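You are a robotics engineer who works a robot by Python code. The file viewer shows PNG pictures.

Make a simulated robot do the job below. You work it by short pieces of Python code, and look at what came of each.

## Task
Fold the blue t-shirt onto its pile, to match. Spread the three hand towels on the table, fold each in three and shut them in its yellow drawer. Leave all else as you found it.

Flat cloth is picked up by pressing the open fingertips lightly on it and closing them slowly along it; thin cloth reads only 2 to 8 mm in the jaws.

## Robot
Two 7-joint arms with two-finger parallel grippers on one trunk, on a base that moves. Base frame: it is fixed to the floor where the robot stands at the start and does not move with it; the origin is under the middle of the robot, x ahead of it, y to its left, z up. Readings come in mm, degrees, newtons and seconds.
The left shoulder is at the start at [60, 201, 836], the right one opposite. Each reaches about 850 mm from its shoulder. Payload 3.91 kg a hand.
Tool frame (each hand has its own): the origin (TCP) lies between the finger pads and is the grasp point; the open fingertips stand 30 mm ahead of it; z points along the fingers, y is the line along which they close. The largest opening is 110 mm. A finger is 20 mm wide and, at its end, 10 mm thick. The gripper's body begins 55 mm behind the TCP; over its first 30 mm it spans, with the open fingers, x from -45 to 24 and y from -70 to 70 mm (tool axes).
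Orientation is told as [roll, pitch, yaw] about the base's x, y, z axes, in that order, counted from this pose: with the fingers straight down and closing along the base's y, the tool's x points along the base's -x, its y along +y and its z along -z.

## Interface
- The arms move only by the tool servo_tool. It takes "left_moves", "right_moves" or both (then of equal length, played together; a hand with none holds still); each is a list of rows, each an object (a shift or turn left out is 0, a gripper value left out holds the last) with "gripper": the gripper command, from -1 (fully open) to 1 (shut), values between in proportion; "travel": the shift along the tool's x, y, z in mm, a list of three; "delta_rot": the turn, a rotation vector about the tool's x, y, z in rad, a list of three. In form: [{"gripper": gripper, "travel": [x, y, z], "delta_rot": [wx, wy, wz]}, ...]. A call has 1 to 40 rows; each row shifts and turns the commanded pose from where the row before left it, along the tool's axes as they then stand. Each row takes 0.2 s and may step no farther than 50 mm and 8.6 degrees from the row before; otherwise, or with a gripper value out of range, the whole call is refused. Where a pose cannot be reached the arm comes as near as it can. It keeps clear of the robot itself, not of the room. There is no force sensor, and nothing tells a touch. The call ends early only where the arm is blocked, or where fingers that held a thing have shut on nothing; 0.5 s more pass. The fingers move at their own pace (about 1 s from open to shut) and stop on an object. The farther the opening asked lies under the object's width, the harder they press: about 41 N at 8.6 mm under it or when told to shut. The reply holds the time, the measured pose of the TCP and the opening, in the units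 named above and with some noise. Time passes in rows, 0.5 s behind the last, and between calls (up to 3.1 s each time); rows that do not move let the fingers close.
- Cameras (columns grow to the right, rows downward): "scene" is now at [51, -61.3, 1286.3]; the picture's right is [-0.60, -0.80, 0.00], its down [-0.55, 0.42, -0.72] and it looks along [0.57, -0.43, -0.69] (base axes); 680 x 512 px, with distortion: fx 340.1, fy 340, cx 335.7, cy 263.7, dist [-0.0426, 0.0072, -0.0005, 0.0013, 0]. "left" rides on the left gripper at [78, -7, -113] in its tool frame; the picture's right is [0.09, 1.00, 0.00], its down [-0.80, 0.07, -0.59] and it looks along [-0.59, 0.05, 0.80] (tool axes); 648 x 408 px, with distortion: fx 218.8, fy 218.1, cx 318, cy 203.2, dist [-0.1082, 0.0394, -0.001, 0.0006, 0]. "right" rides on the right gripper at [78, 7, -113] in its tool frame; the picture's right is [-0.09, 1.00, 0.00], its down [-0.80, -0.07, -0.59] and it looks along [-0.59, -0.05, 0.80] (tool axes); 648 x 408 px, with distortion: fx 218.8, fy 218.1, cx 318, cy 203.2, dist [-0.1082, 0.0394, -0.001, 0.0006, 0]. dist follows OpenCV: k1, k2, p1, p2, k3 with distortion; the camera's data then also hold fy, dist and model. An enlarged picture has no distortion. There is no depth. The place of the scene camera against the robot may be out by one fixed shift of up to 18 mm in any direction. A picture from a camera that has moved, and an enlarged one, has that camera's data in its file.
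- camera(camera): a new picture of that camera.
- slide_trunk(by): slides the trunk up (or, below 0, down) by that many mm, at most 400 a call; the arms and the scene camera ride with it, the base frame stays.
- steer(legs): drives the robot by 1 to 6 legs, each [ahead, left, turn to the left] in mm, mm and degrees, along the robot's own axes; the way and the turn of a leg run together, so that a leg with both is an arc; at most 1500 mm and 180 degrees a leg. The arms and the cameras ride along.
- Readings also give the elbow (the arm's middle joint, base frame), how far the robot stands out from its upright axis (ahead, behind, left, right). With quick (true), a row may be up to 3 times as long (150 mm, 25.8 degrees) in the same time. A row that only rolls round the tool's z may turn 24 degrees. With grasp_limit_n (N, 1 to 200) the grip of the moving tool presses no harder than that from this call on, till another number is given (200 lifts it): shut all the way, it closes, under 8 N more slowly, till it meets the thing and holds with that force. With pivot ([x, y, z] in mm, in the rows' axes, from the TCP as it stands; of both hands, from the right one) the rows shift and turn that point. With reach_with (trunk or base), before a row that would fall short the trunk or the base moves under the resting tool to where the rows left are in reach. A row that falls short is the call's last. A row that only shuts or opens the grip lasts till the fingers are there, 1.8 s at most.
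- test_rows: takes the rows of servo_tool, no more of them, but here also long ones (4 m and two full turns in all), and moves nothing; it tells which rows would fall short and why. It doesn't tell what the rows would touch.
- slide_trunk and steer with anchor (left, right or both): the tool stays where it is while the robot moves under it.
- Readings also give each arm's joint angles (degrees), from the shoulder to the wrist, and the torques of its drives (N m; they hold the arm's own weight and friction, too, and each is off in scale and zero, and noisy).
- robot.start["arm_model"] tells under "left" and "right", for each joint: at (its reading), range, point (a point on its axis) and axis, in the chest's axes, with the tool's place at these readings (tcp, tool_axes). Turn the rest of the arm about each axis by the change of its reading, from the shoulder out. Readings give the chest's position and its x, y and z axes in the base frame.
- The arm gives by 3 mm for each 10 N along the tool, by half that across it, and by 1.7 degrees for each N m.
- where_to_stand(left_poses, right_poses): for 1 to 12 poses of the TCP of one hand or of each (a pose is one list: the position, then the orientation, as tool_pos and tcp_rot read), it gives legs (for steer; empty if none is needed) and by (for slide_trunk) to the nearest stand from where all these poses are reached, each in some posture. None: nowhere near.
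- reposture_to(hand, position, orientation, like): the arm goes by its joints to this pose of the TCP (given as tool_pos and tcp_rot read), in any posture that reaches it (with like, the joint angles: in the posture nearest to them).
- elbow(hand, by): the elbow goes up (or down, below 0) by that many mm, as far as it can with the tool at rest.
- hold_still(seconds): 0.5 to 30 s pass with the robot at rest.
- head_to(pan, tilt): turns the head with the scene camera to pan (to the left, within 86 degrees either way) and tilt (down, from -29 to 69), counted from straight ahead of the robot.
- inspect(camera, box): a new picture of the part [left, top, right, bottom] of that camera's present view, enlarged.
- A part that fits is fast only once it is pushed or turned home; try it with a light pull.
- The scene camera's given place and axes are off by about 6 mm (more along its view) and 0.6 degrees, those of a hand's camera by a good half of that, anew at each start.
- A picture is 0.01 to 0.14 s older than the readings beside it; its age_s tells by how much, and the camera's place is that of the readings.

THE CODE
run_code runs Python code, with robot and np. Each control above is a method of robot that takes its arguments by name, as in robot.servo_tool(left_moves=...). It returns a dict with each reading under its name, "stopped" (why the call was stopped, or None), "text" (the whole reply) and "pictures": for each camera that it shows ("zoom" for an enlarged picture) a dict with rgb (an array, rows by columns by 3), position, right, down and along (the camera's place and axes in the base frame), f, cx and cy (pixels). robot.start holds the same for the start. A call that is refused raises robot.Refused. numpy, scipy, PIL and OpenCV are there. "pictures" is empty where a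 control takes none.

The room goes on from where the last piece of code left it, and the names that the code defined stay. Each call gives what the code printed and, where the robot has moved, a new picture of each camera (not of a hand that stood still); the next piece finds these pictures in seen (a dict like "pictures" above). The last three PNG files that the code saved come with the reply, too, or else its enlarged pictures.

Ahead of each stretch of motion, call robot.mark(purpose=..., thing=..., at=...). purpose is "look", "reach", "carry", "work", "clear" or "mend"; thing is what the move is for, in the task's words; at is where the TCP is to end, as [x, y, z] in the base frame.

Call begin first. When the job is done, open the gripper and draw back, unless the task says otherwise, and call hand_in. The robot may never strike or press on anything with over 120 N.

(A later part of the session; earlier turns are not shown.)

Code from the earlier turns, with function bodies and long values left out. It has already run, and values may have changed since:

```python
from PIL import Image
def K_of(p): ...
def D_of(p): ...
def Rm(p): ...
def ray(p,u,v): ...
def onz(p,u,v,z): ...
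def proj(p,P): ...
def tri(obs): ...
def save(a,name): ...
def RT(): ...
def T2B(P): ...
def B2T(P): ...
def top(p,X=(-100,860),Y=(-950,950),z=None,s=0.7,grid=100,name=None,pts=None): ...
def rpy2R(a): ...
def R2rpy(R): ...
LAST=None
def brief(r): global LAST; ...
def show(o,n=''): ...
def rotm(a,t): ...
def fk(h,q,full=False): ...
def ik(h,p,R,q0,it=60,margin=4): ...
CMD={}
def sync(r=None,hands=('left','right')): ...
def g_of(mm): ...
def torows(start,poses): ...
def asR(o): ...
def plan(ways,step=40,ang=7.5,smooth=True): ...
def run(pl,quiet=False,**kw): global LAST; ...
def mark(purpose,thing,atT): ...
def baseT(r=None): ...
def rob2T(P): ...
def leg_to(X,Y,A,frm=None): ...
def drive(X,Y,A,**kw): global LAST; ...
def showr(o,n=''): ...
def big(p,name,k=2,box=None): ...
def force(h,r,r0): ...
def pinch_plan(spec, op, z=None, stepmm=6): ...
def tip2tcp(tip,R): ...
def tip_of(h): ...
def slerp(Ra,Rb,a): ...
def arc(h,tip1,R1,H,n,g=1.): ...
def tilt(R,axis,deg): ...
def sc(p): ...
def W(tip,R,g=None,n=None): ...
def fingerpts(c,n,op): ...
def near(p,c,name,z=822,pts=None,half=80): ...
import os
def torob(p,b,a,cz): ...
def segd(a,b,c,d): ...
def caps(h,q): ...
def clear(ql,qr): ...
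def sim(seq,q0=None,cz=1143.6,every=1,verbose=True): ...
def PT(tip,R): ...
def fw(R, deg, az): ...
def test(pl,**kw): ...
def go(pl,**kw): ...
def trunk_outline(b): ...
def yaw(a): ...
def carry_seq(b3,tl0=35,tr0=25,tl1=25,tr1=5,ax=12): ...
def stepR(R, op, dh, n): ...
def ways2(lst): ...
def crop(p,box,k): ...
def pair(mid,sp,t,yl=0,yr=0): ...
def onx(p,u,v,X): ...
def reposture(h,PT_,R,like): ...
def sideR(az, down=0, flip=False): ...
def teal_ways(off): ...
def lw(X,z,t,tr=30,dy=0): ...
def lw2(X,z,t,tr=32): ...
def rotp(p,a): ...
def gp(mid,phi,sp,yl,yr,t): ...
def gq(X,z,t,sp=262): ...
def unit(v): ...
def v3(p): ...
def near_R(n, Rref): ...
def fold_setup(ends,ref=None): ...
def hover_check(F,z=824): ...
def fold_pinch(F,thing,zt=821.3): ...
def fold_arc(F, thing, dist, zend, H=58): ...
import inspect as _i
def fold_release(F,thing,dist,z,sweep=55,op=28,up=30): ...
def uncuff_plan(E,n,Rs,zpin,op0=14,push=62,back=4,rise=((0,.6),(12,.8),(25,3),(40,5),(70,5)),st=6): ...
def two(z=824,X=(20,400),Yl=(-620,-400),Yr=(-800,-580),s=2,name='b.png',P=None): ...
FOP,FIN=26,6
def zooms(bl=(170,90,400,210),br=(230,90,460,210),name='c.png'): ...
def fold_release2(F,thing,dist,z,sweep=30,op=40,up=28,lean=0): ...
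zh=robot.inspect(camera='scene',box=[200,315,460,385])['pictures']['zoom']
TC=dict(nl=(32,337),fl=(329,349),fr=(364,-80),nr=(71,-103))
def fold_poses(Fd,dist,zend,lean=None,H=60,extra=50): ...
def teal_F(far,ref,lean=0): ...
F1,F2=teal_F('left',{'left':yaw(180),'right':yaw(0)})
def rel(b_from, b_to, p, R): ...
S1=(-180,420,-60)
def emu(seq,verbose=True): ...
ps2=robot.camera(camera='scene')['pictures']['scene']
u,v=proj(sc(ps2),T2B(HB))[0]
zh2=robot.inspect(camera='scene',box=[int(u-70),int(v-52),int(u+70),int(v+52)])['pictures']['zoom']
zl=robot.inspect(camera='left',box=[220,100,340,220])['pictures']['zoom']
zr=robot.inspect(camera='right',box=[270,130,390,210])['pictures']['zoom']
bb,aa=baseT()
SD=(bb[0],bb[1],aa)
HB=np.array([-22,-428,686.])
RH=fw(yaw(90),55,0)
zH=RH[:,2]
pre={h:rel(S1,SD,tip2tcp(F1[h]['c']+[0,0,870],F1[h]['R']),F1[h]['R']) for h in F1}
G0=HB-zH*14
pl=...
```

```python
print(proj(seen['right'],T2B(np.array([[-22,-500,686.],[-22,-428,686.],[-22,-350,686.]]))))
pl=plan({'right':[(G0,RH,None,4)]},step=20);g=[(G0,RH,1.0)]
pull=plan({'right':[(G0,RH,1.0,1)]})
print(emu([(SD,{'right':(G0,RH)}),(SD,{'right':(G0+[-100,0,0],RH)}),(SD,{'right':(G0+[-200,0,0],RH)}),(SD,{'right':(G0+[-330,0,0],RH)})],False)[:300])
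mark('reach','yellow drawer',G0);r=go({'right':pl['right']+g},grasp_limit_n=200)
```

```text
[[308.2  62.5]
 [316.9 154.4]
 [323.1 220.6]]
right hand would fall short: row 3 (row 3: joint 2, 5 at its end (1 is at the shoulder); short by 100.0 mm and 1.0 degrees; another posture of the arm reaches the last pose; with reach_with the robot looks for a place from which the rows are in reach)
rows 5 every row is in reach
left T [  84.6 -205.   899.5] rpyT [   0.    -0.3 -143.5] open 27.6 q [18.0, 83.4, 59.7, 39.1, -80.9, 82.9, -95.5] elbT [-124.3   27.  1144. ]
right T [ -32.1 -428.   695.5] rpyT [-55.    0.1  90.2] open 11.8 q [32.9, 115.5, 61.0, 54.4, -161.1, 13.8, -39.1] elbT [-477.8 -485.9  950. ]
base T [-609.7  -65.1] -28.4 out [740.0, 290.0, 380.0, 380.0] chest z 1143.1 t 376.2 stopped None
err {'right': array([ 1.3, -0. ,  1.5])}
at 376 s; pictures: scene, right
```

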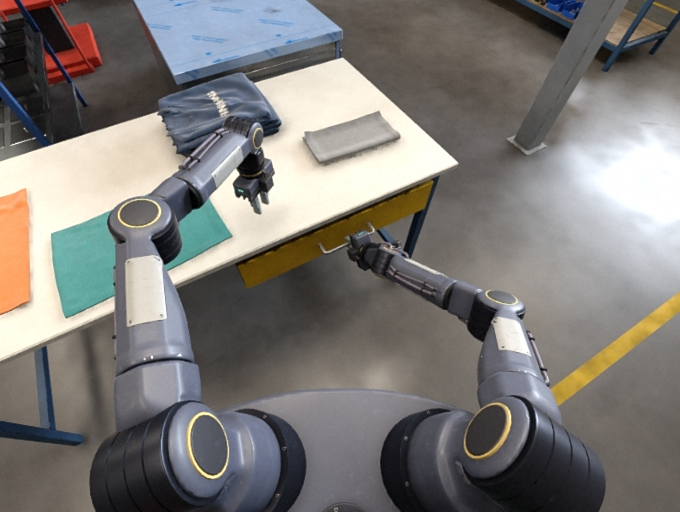

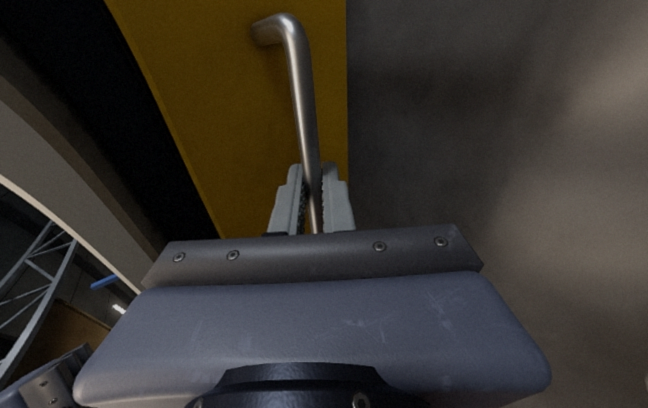

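```python
def pullplan(d,l1,d0=0,l0=55,step=20):
    o=[]
    for s in np.linspace(d0,d,int(np.ceil(abs(d-d0)/step))+1)[1:]:
        R=fw(yaw(90),l0+(l1-l0)*(s-d0)/(d-d0),0);o.append((HB+[-s+1,0,1]-R[:,2]*14,R,1.0))
    return {'right':o}
for l1 in(55,48,42,62): print(l1);test(pullplan(320,l1))
```

```text
55
rows 16 right hand would fall short: row 6 (row 6: joint 2, 5 at its end (1 is at the shoulder); short by 20.0 mm and 1.0 degrees; another posture of the arm reaches the last pose; with reach_with the robot looks for a place from which the rows are in reach)
48
rows 16 every row is in reach
42
rows 16 every row is in reach
62
rows 16 right hand would fall short: row 4, 7 (row 4: joint 2, 5 at its end (1 is at the shoulder); short by 21.0 mm and 1.0 degrees; another posture of the arm reaches the last pose; with reach_with the robot looks for a place from which the rows are in reach)
at 376 s; pictures: scene
```

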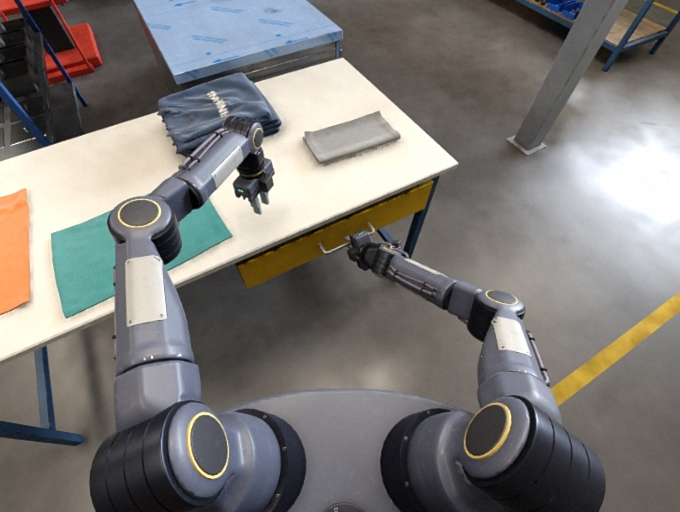

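```python
pl=pullplan(240,45);pl['right']=[(G0+[-6,0,1],RH,1.0)]+pl['right']
mark('work','yellow drawer',pl['right'][-1][0]);r=go(pl);print(r['right_joint torques'] if 'right_joint torques' in r else [k for k in r])
```

```text
rows 13 every row is in reach
left T [  84.4 -205.2  899.8] rpyT [   0.    -0.2 -143.5] open 27.6 q [18.0, 83.4, 59.7, 39.0, -80.9, 82.9, -95.5] elbT [-125.3   26.7 1145. ]
right T [-267.5 -428.6  697.5] rpyT [-45.7   0.1  90. ] open 11.8 q [74.3, 109.3, 50.7, 101.0, -164.7, 32.1, -51.0] elbT [-696.4 -531.1  934.1]
base T [-609.8  -65.1] -28.4 out [740.0, 290.0, 380.0, 530.0] chest z 1143.6 t 379.2 stopped None
err {'right': array([ 3.4, -0.6,  0.6])}
[-1.59, -10.29, 1.8, 5.67, 0.66, 0.21, 0.03]
at 379 s; pictures: scene, right
```

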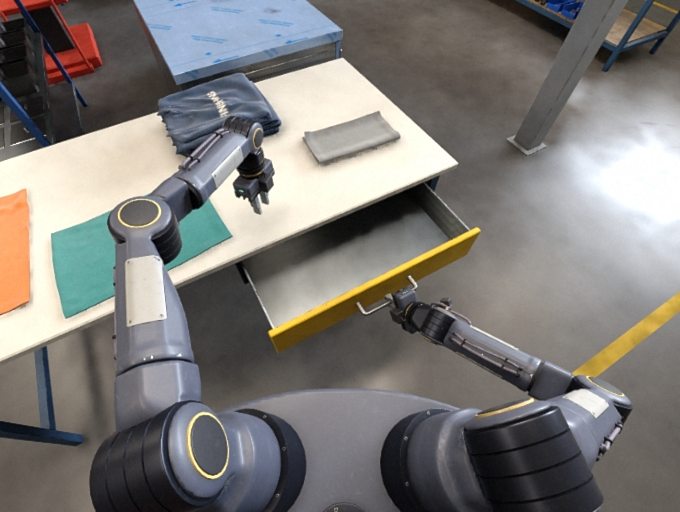

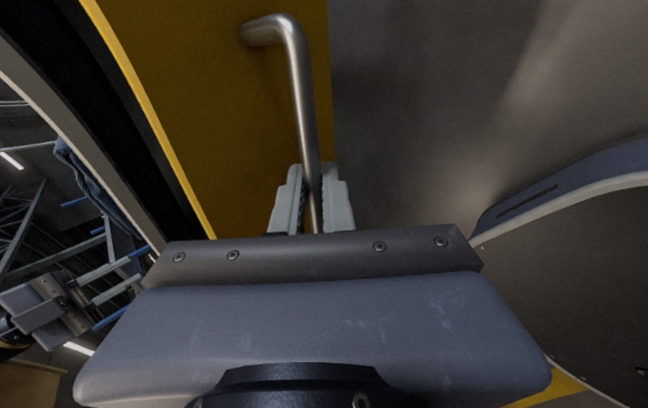

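```python
zd=robot.inspect(camera='scene',box=[225,165,495,365])['pictures']['zoom'];save(zd['rgb'],'a.png')
zd2=robot.inspect(camera='scene',box=[385,160,495,260])['pictures']['zoom'];save(zd2['rgb'],'b.png')
zd3=robot.inspect(camera='scene',box=[220,245,340,360])['pictures']['zoom'];save(zd3['rgb'],'c.png')
```

```text
at 379 s; pictures: a.png, b.png, c.png
```

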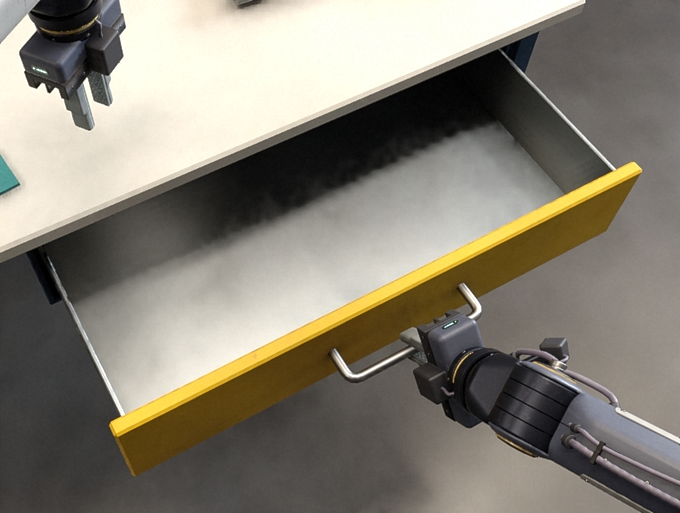

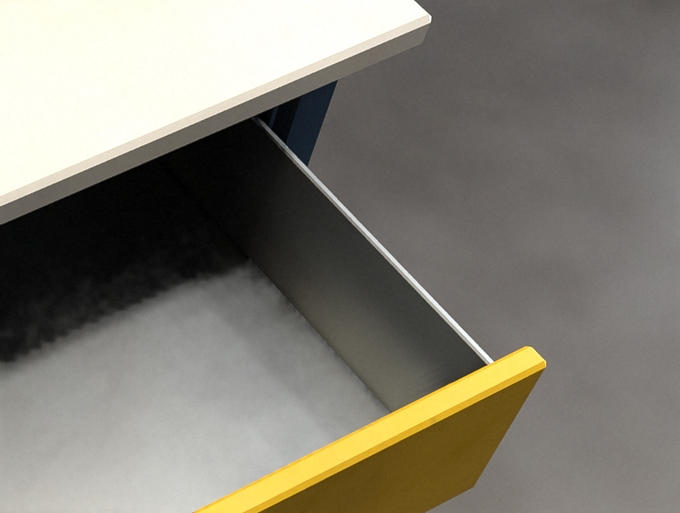

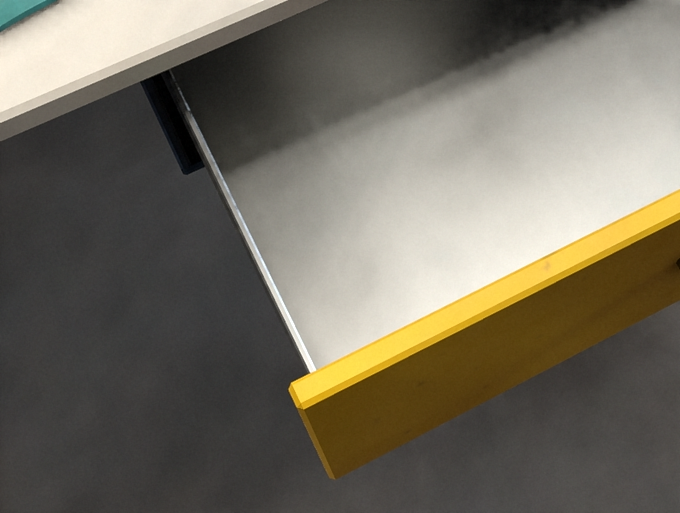

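```python
pl=pullplan(295,43,d0=240,l0=45,step=14)
mark('work','yellow drawer',pl['right'][-1][0]);r=go(pl,grasp_limit_n=22);print(r['right_joint torques'])
```

```text
rows 4 every row is in reach
left T [  84.2 -205.4  899.8] rpyT [   0.    -0.2 -143.5] open 27.6 q [18.0, 83.4, 59.7, 39.0, -80.9, 82.9, -95.6] elbT [-125.3   26.7 1144. ]
right T [-322.2 -428.7  698. ] rpyT [-43.5   0.2  90. ] open 12.0 q [82.6, 106.3, 47.3, 107.9, -164.8, 32.8, -53.7] elbT [-745.  -526.6  944. ]
base T [-609.7  -65.1] -28.4 out [740.0, 290.0, 380.0, 550.0] chest z 1143.3 t 380.4 stopped None
err {'right': array([ 3.4, -0.7,  0.8])}
[-0.89, -9.87, 0.59, 5.68, 0.76, 0.36, -0.03]
at 380 s; pictures: scene, right
```

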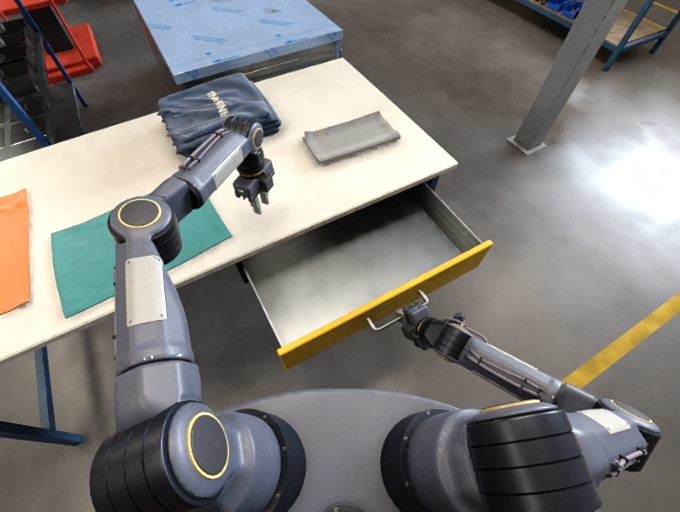

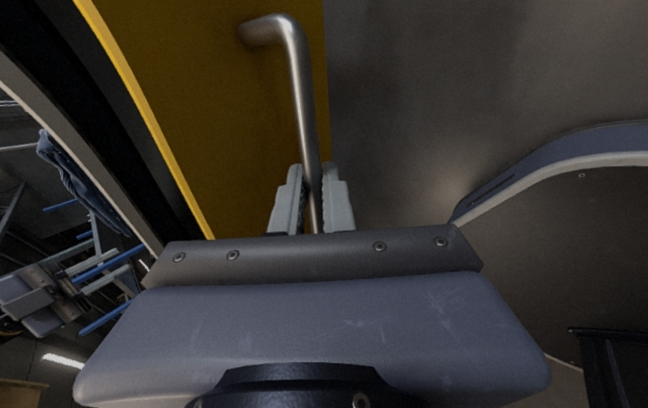

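```python
p0,R0=CMD['right'];z0=R0[:,2]
pl=plan({'right':[(p0+[3,0,0],R0,g_of(32),2),(p0-z0*36,R0,None,2),(p0+[-25,10,130],slerp(R0,pre['right'][1],.3),None),(p0+[70,40,205],slerp(R0,pre['right'][1],.7),None),(pre['right'][0],pre['right'][1],g_of(28))]},step=40)
mark('clear','yellow drawer',pl['right'][-1][0]);r=go(pl,grasp_limit_n=200)
```

```text
rows 15 every row is in reach
left T [  84.6 -205.   899.5] rpyT [  43.   -43.3 -143.5] open 27.6 q [18.0, 83.3, 59.7, 39.1, -80.9, 82.9, -95.5] elbT [-124.6   28.  1144. ]
right T [-113.5 -348.9  899.8] rpyT [ 43.  -42.9  36.5] open 28.1 q [14.2, 97.6, 82.2, 67.1, -106.0, 96.2, -11.1] elbT [-396.7 -480.1 1073. ]
base T [-609.8  -65.1] -28.4 out [740.0, 290.0, 380.0, 340.0] chest z 1143.0 t 385.0 stopped None
err {'right': array([-0.4,  0.2, -0.2])}
at 385 s; pictures: scene, right
```

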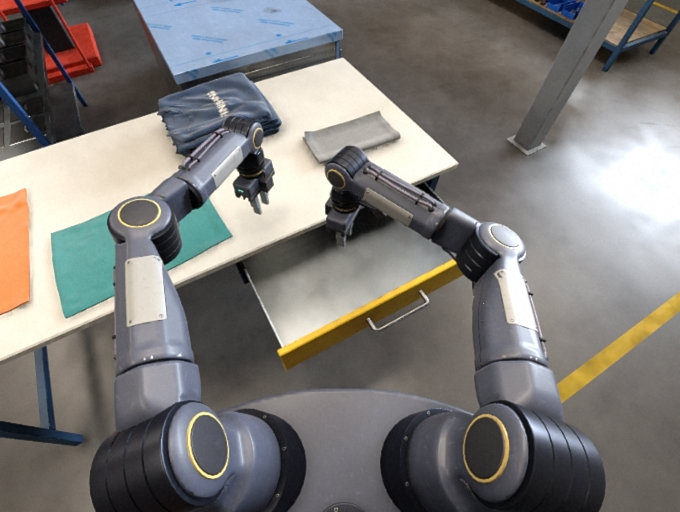

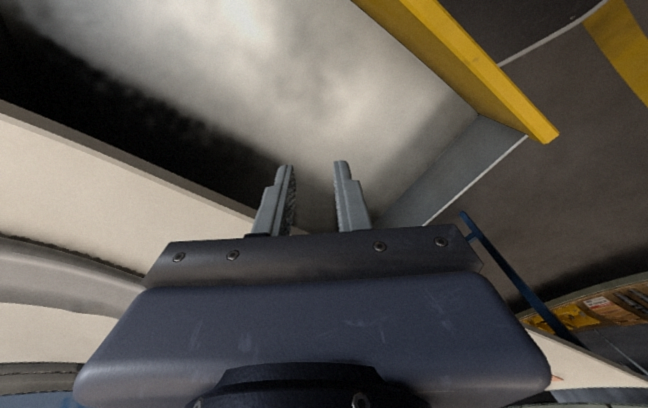

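```python
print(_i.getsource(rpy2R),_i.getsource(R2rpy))
R0=np.diag([-1.,1,-1]);brief(LAST)
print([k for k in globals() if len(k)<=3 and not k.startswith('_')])
PR_d=seen['right'];PS_d=robot.camera(camera='scene')['pictures']['scene']
big(PR_d,'a.png');zd=robot.inspect(camera='scene',box=[230,230,400,380])['pictures']['zoom'];save(zd['rgb'],'b.png')
```

```text
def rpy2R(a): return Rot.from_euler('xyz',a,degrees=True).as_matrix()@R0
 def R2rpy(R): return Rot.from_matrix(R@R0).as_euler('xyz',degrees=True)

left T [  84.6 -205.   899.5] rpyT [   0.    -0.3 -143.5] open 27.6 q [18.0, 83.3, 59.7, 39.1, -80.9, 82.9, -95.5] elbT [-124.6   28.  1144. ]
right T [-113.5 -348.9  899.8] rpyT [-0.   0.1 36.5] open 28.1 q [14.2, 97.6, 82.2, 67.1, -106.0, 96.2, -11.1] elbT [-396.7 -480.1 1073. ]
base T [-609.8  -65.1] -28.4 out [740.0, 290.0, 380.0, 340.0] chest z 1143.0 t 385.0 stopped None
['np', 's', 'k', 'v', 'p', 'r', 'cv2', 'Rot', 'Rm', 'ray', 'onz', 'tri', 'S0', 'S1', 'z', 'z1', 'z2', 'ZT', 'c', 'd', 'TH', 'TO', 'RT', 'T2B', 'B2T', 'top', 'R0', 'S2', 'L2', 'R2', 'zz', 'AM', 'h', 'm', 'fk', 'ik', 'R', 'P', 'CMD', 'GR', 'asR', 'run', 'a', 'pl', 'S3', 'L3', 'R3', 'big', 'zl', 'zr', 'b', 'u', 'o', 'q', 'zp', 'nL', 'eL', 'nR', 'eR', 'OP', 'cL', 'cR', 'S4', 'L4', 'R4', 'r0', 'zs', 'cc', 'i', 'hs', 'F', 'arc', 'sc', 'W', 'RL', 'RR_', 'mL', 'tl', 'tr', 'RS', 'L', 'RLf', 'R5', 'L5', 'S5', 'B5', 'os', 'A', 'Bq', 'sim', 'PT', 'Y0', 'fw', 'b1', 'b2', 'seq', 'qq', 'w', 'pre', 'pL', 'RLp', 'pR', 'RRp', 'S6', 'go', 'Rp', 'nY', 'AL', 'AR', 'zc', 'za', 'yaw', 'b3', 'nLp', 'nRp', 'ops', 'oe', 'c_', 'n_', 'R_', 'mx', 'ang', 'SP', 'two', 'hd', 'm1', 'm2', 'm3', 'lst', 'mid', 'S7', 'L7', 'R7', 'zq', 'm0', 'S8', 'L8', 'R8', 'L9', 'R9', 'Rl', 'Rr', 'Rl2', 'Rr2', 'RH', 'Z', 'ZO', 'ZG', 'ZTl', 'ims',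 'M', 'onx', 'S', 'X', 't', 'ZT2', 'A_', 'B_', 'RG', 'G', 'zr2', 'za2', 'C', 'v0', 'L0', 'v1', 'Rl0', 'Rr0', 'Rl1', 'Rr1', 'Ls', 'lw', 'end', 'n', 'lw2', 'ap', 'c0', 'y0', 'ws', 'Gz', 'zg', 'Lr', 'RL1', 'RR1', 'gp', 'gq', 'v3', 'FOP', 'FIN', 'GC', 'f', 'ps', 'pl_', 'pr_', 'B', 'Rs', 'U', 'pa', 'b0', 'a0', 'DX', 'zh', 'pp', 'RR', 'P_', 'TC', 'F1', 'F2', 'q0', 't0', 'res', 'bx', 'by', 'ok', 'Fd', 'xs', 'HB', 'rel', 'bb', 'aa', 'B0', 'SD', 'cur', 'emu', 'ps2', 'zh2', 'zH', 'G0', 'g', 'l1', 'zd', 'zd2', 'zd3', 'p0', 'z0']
at 385 s; pictures: a.png, b.png
```

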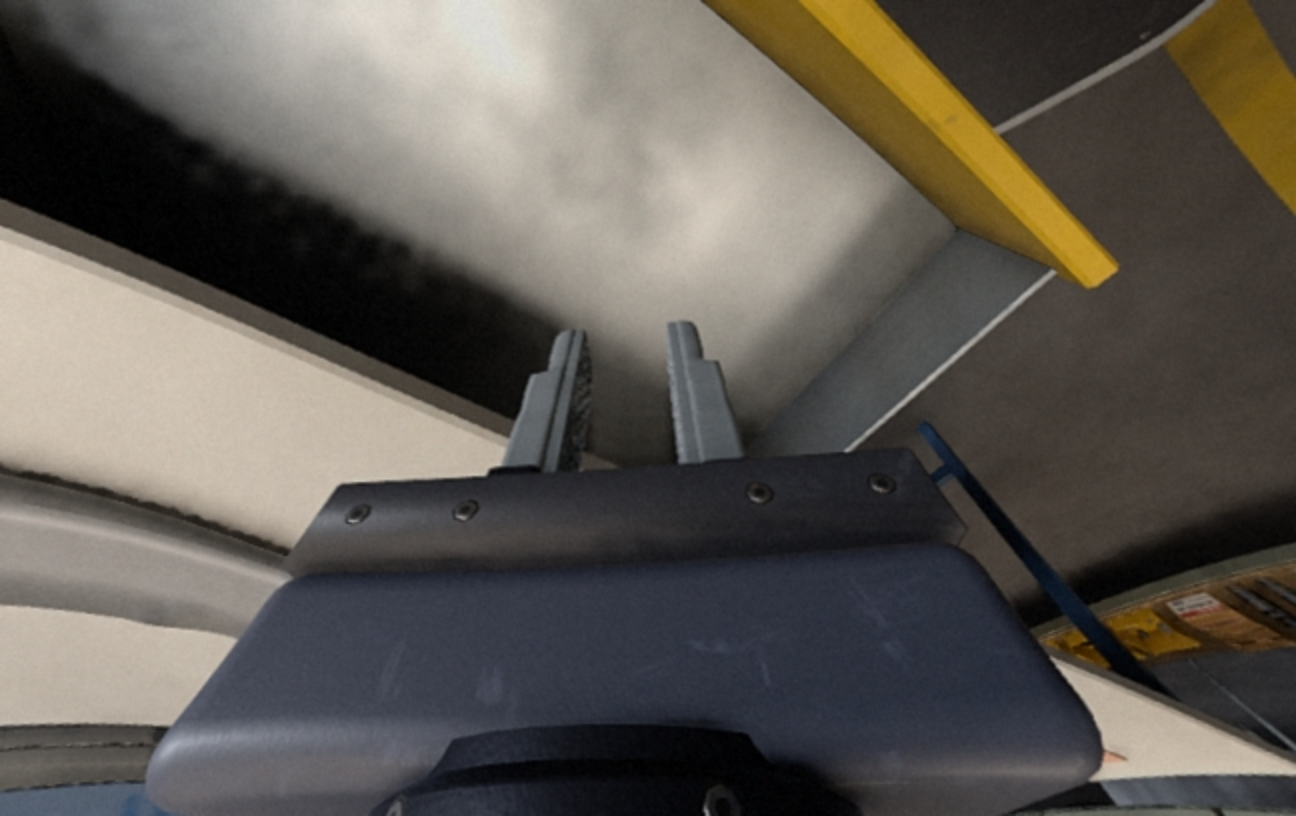

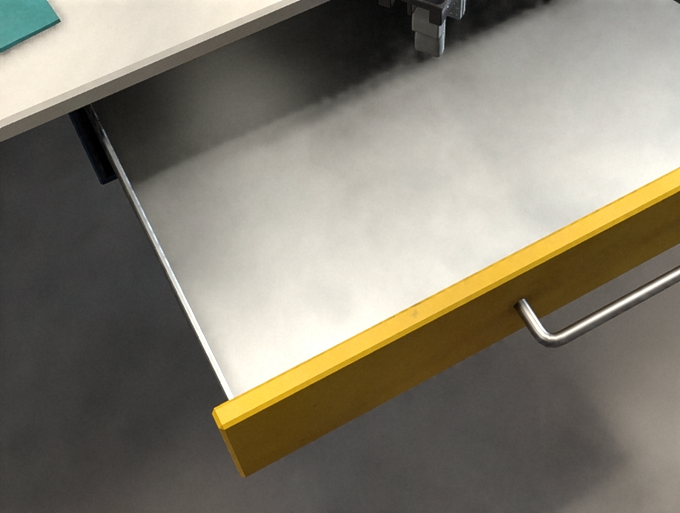

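```python
show([(PR_d,1091/2,287/2),(sc(zd),213,410)],'front top inner-left');show([(PR_d,1117/2,268/2),(sc(zd),220,427)],'front top outer-left');show([(PR_d,1054/2,272/2),(sc(zd),231,399)],'wall top at front');show([(PR_d,950/2,120/2),(sc(zd),416,314)],'spot')
for X_ in(-254,-258): print('floor corner',onx(PR_d,957/2,229/2,X_),'floor edge',onx(PR_d,760/2,55/2,X_),'wall top',onx(PR_d,1054/2,272/2,X_))
print('right end',B2T(onz(sc(PS_d),492,243,757)))
mark('reach','teal hand towel',F1['left']['c']+[0,0,875]);r=drive(*S1)
```

```text
front top inner-left [-256.5  -83.9  748.4] [1.2, 1.2] base [ 293.5 -226.7  748.4]
front top outer-left [-270.9  -83.5  748.8] [0.8, 0.8] base [ 279.8 -222.   748.8]
wall top at front [-251.4  -99.5  734.1] [0.1, 0.1] base [ 293.6 -243.1  734.1]
spot [-262.8 -247.8  750.1] [1.7, 1.7] base [ 237.9 -381.1  750.1]
floor corner [-254.   -92.3  613.5] floor edge [-254.  -326.5  607.1] wall top [-254.   -89.3  724.3]
floor corner [-258.   -76.   591.7] floor edge [-258. -323.  585.] wall top [-258.   -72.8  708.6]
right end [-269.1 -768.6  757. ]
left T [337.4 -64.4 899.6] rpyT [   0.    -0.3 -175. ] open 27.6 q [18.0, 83.3, 59.7, 39.1, -80.9, 82.9, -95.5] elbT [ 280.2  243.5 1144. ]
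right T [ 92.9 -84.1 899.3] rpyT [0.  0.1 5. ] open 28.1 q [14.3, 97.6, 82.2, 67.1, -106.0, 96.1, -11.1] elbT [-217.1  -47.5 1073. ]
base T [-177.2  416.9] -60.2 out [740.0, 290.0, 380.0, 340.0] chest z 1143.0 t 388.7 stopped None
at 389 s; pictures: scene, right, left
```

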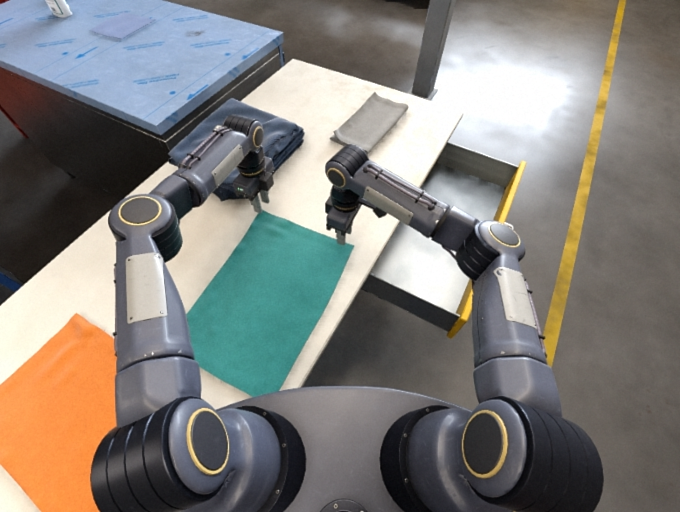

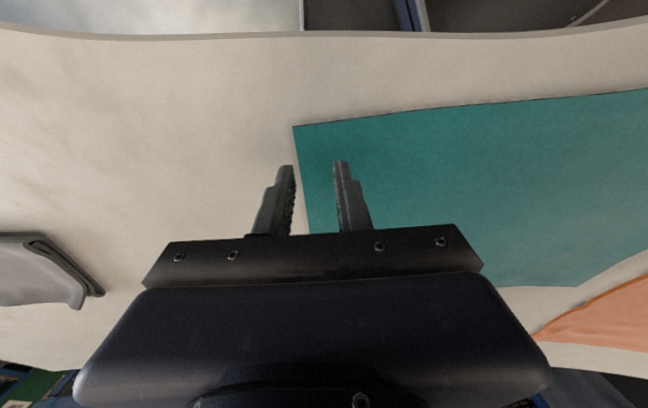

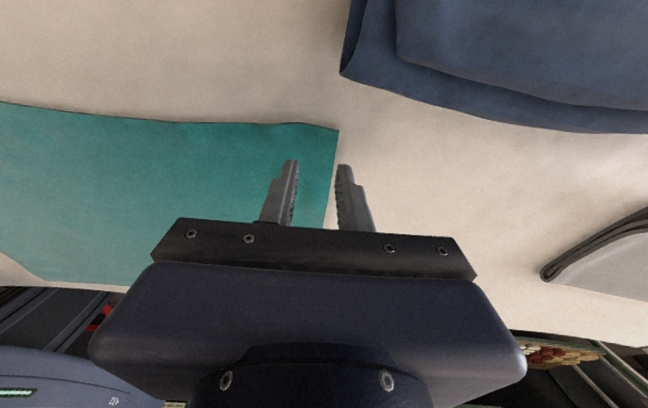

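```python
hover_check(F1)
ps=robot.camera(camera='scene')['pictures']['scene'];PS_t=ps
top(sc(ps),X=(-20,440),Y=(-160,420),z=823,s=1.6,grid=20,name='b.png',pts=list(TC.values()))
zd4=robot.inspect(camera='scene',box=[355,255,485,350])['pictures']['zoom'];save(zd4['rgb'],'c.png')
print({h:(F1[h]['c'],F1[h]['n']*100) for h in F1})
```

```text
{'left': (array([337.5, -63. ,   0. ]), array([-8.5, 99.6,  0. ])), 'right': (array([ 94.3, -82.1,   0. ]), array([-8.5, 99.6,  0. ]))}
at 389 s; pictures: a.png, b.png, c.png
```

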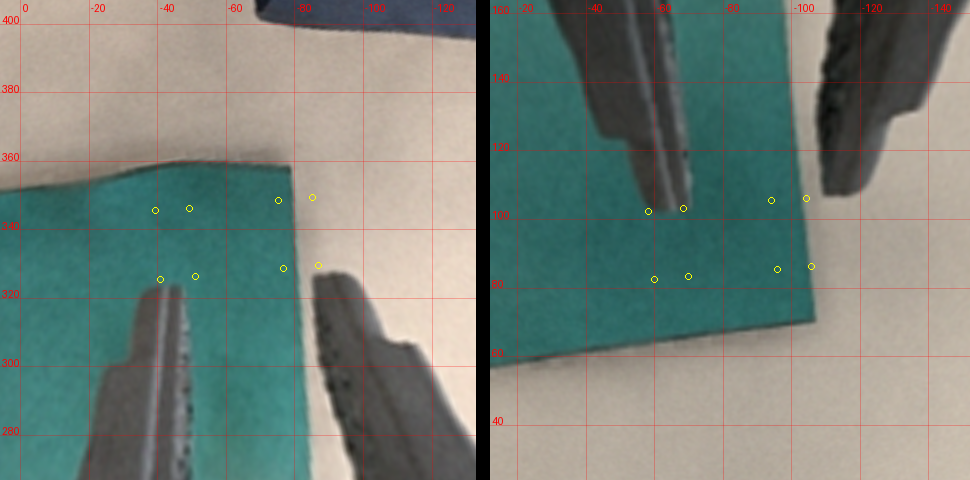

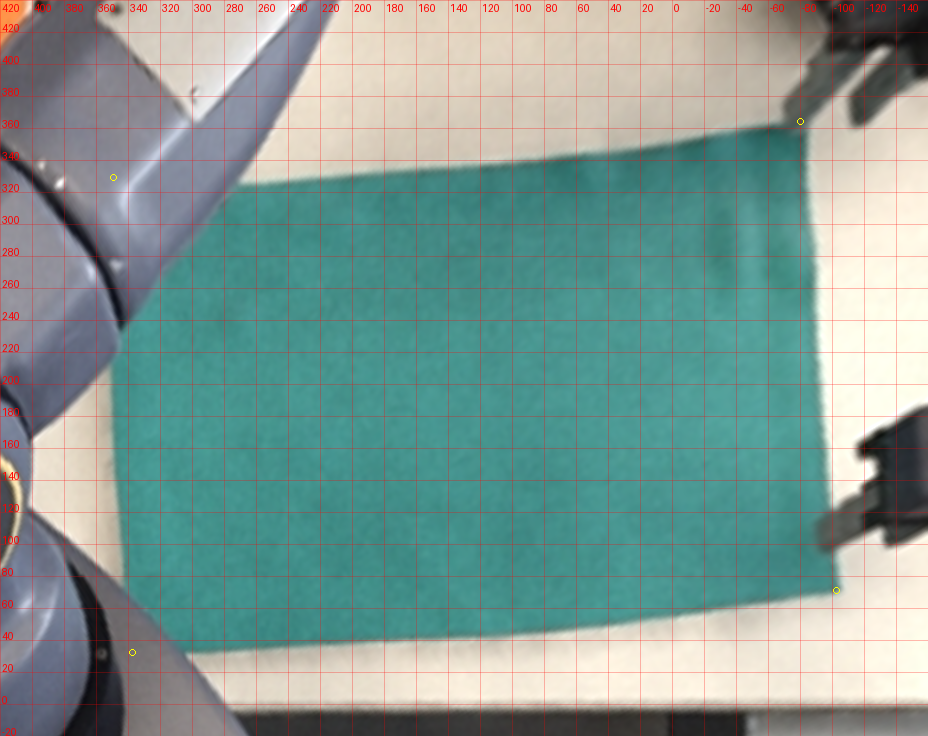

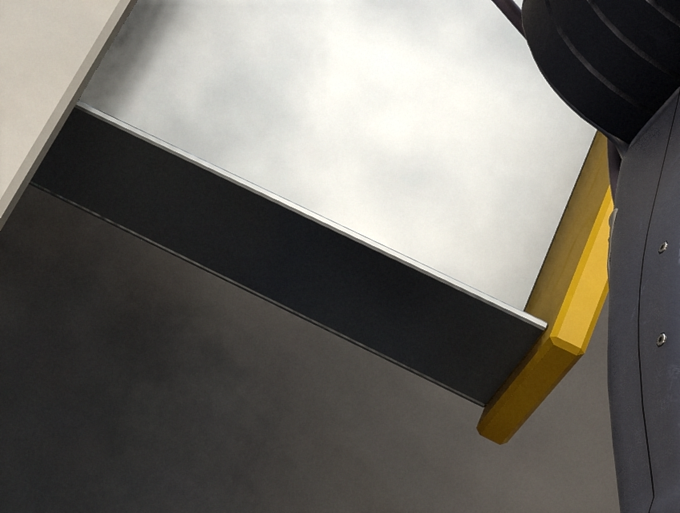

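```python
F=fold_setup({'left':((358,-78.5),(331,215)),'right':((70,-103.5),(38,190))});print({h:F[h]['c'] for h in F})
mark('reach','teal hand towel',F['left']['c']+[0,0,851])
r=go(plan({h:[W(F[h]['c']+[0,0,838],F[h]['R'],g_of(FOP+2),2)] for h in F}),quiet=True) if False else None
def fold_pinch(F,thing,zt=821.3):
    r=go(plan({h:[W(F[h]['c']+[0,0,zt+12],F[h]['R'],g_of(FOP+2),2),W(F[h]['c']+[0,0,zt],F[h]['R'],None,3)] for h in F},step=25),quiet=True)
    mark('work',thing,F['left']['c']+[0,0,853])
    r=run(pinch_plan({h:F[h]['n']*(FOP/2-3) for h in F},FOP+2,stepmm=7),quiet=True)
    print('openings',r['left_opening'],r['right_opening'])
    return min(r['left_opening'],r['right_opening'])
o=fold_pinch(F,'teal hand towel')
if o>2: r=fold_arc(F,'teal hand towel',250,842,H=60);print(r['left_opening'],r['right_opening'])
two(z=824,X=(240,380),Yl=(10,380),Yr=(10,380),s=1.3) if False else None
def twoY(z,Xl,Xr,Y,s=2.4,name='b.png'):
    P={h:robot.camera(camera=h)['pictures'][h] for h in('left','right')}
    top(P['left'],X=Xl,Y=Y,z=z,s=s,grid=20,name='_l.png');top(P['right'],X=Xr,Y=Y,z=z,s=s,grid=20,name='_r.png')
    A=Image.open('_l.png').copy();B=Image.open('_r.png').copy();os.remove('_l.png');os.remove('_r.png')
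    M=Image.new('RGB',(A.width,A.height+B.height+10));M.paste(A,(0,0));M.paste(B,(0,A.height+10));M.save(name)
twoY(824,(230,380),(10,160),(0,380))
```

```text
{'left': array([331.2, -61.8,   0. ]), 'right': array([ 93. , -82.4,   0. ])}
rows 5 every row is in reach
openings 4.3 2.6
rows 15 every row is in reach
left T [308.6 169.1 871.8] rpyT [  -0.1    0.  -174.4] open 3.1 q [55.6, 65.4, 59.2, 101.3, -86.1, 69.5, -73.7] elbT [ 360.4  456.7 1188. ]
right T [ 70.5 148.5 872.1] rpyT [-0.1 -0.2  5.6] open 2.4 q [8.4, 99.1, 67.9, 101.2, -101.8, 90.2, 30.9] elbT [-183.4  -34.7 1076. ]
base T [-177.1  416.9] -60.2 out [520.0, 290.0, 570.0, 290.0] chest z 1142.4 t 395.4 stopped None
err {'left': array([ 0.5,  1. , -0.2]), 'right': array([0.6, 1.1, 0.1])}
3.1 2.4
at 395 s; pictures: scene, right, left, b.png
```

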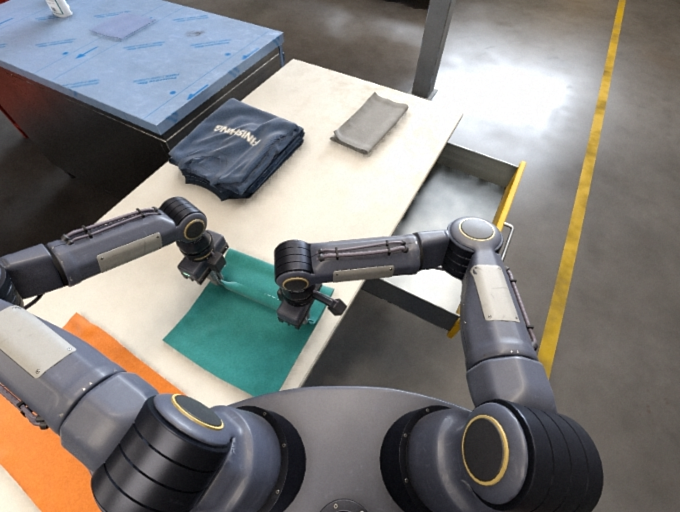

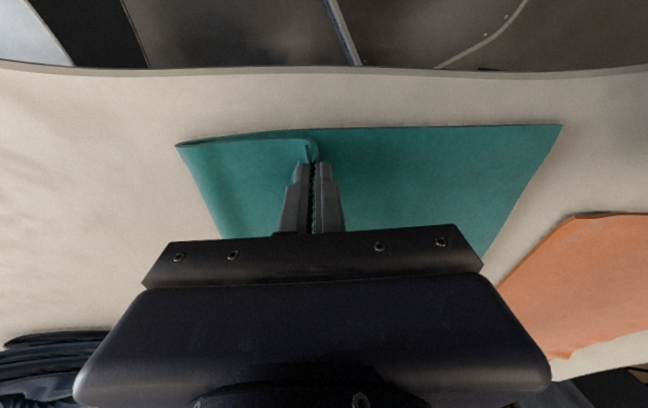

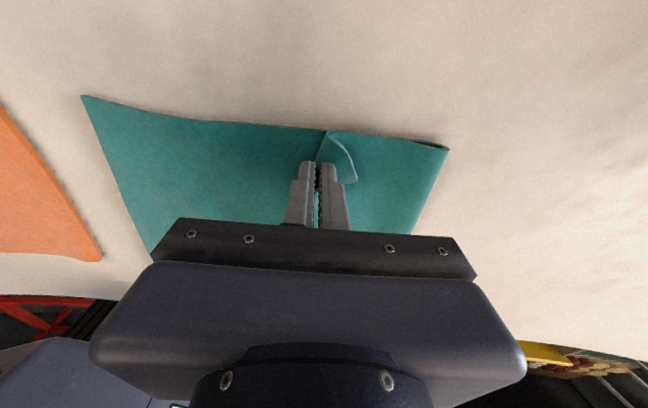

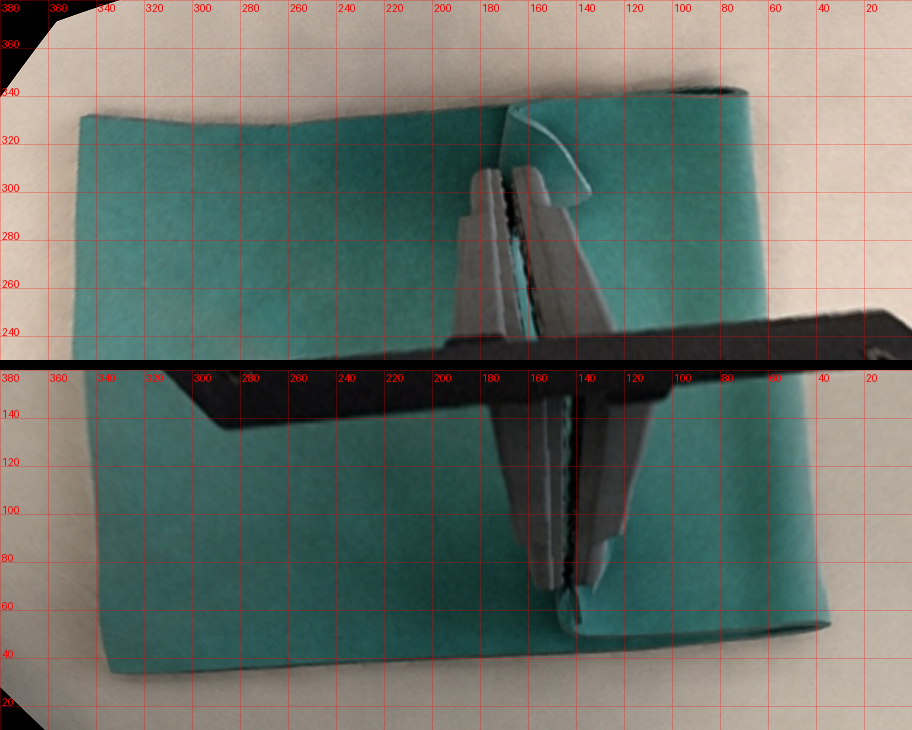

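```python
r=fold_release2(F,'teal hand towel',250,840.5,sweep=28,op=36,up=14)
twoY(824,(230,380),(10,160),(0,380))
```

```text
rows 10 every row is in reach
left T [302.6 218.9 884.8] rpyT [  -0.1   -0.2 -174.4] open 35.5 q [63.6, 60.5, 61.2, 110.1, -85.6, 67.6, -73.7] elbT [ 355.1  503.3 1210. ]
right T [ 65.9 197.7 884.4] rpyT [0.  0.  5.6] open 36.0 q [3.4, 100.4, 68.7, 104.9, -100.9, 91.9, 39.4] elbT [-157.   -22.2 1080. ]
base T [-177.1  416.9] -60.2 out [470.0, 290.0, 590.0, 290.0] chest z 1143.6 t 397.8 stopped None
err {'left': array([-0.5,  1.1,  0.3]), 'right': array([ 1. ,  0.6, -0.1])}
at 398 s; pictures: scene, right, left, b.png
```

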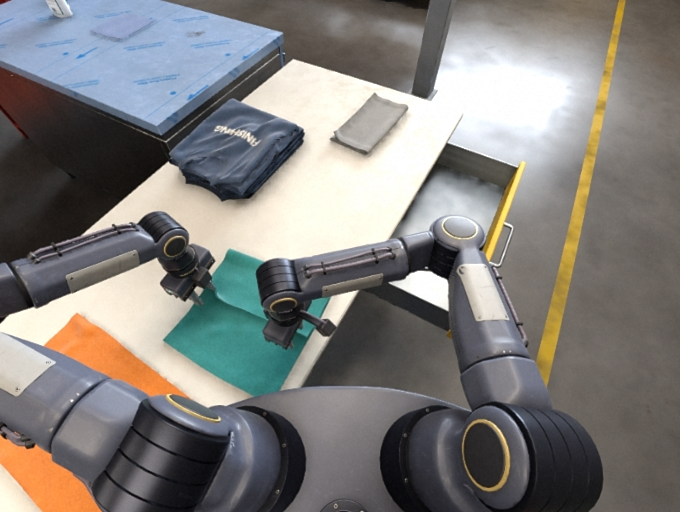

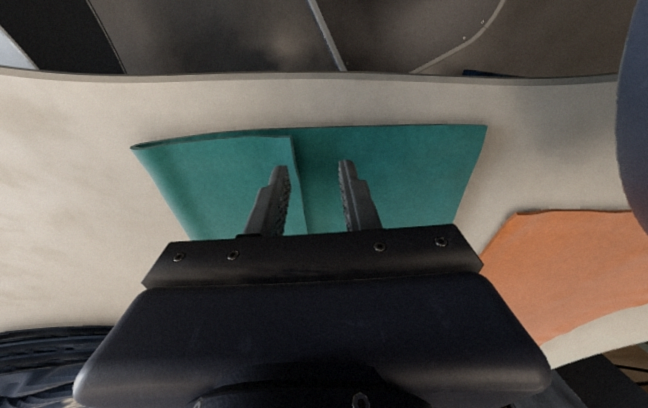

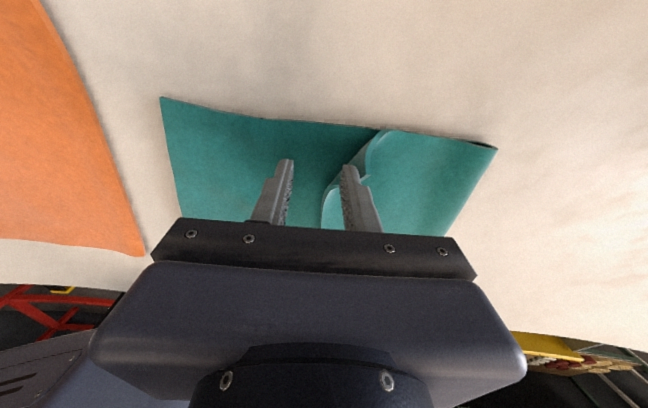

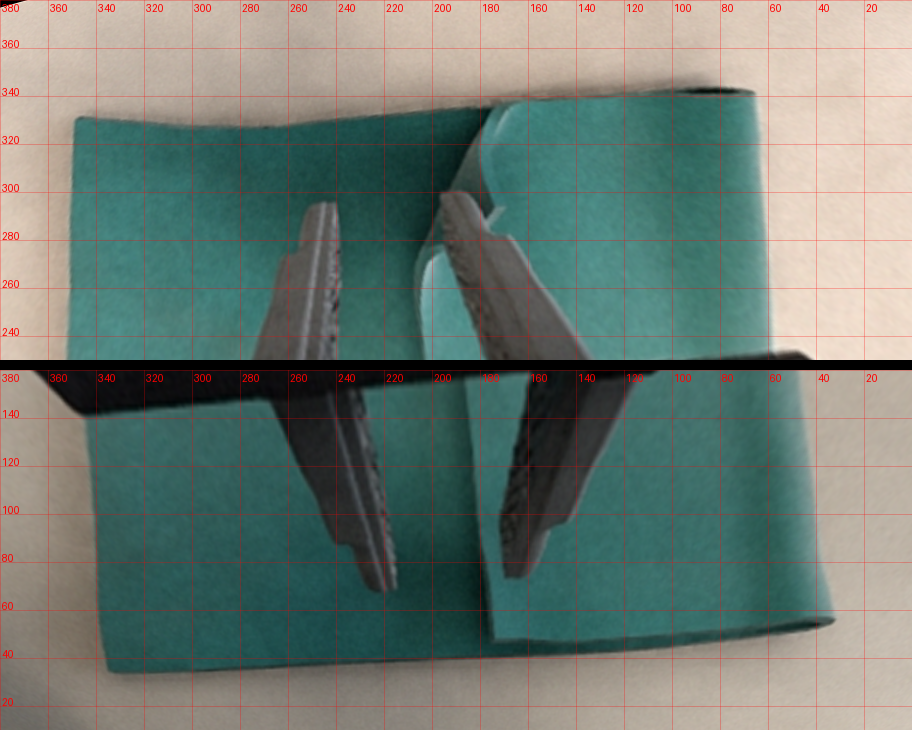

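```python
zl=robot.inspect(camera='left',box=[290,110,450,230])['pictures']['zoom'];save(zl['rgb'],'a.png')
zs=robot.inspect(camera='scene',box=[170,245,290,345])['pictures']['zoom'];save(zs['rgb'],'b.png')
```

```text
at 398 s; pictures: a.png, b.png
```

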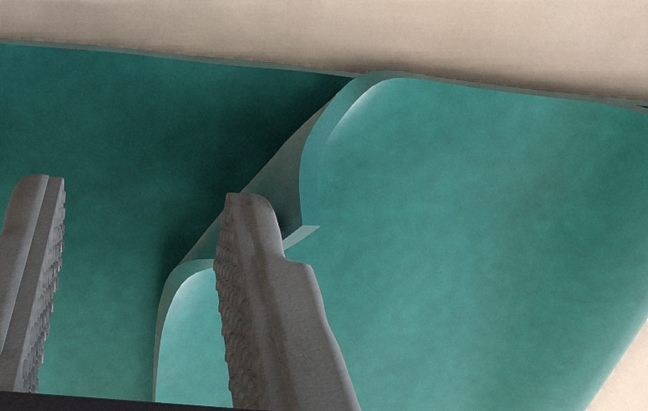

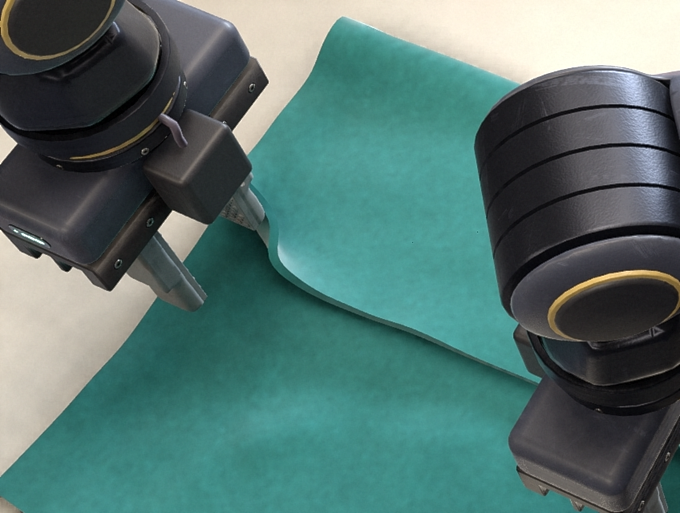

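```python
Fp=F
F=fold_setup({'left':((331,348),(343,60)),'right':((35,337),(53,40))});print({h:(F[h]['c'],F[h]['n']*100) for h in F})
b0,a0=baseT();S2=(-200,518,a0);DX=np.r_[np.array(S2[:2])-b0,0]
pl=plan({h:[W(F[h]['c']-DX+[0,0,858],F[h]['R'],g_of(FOP+2),2)] for h in F},step=25)
mark('reach','teal hand towel',F['left']['c']+[0,0,885]);r=go(pl,quiet=True)
r=drive(*S2)
hover_check(F);twoY(824,(230,380),(10,160),(0,380))
```

```text
{'left': (array([307. , 328.1,   0. ]), array([  5.1, -99.9,   0. ])), 'right': (array([ 61., 319.,   0.]), array([  5.1, -99.9,   0. ]))}
rows 2 every row is in reach
left T [305.1 331.  887.7] rpyT [   0.1    0.1 -177.2] open 28.6 q [66.5, 60.0, 62.3, 107.3, -84.7, 67.9, -81.9] elbT [ 328.7  619.7 1211. ]
right T [ 60.4 321.8 888. ] rpyT [0.  0.2 2.7] open 28.1 q [-1.9, 100.8, 68.8, 101.3, -99.5, 91.1, 43.8] elbT [-155.6   95.8 1088. ]
base T [-204.6  522.1] -60.7 out [480.0, 290.0, 590.0, 290.0] chest z 1143.9 t 400.4 stopped None
at 400 s; pictures: scene, right, left, a.png, b.png
```

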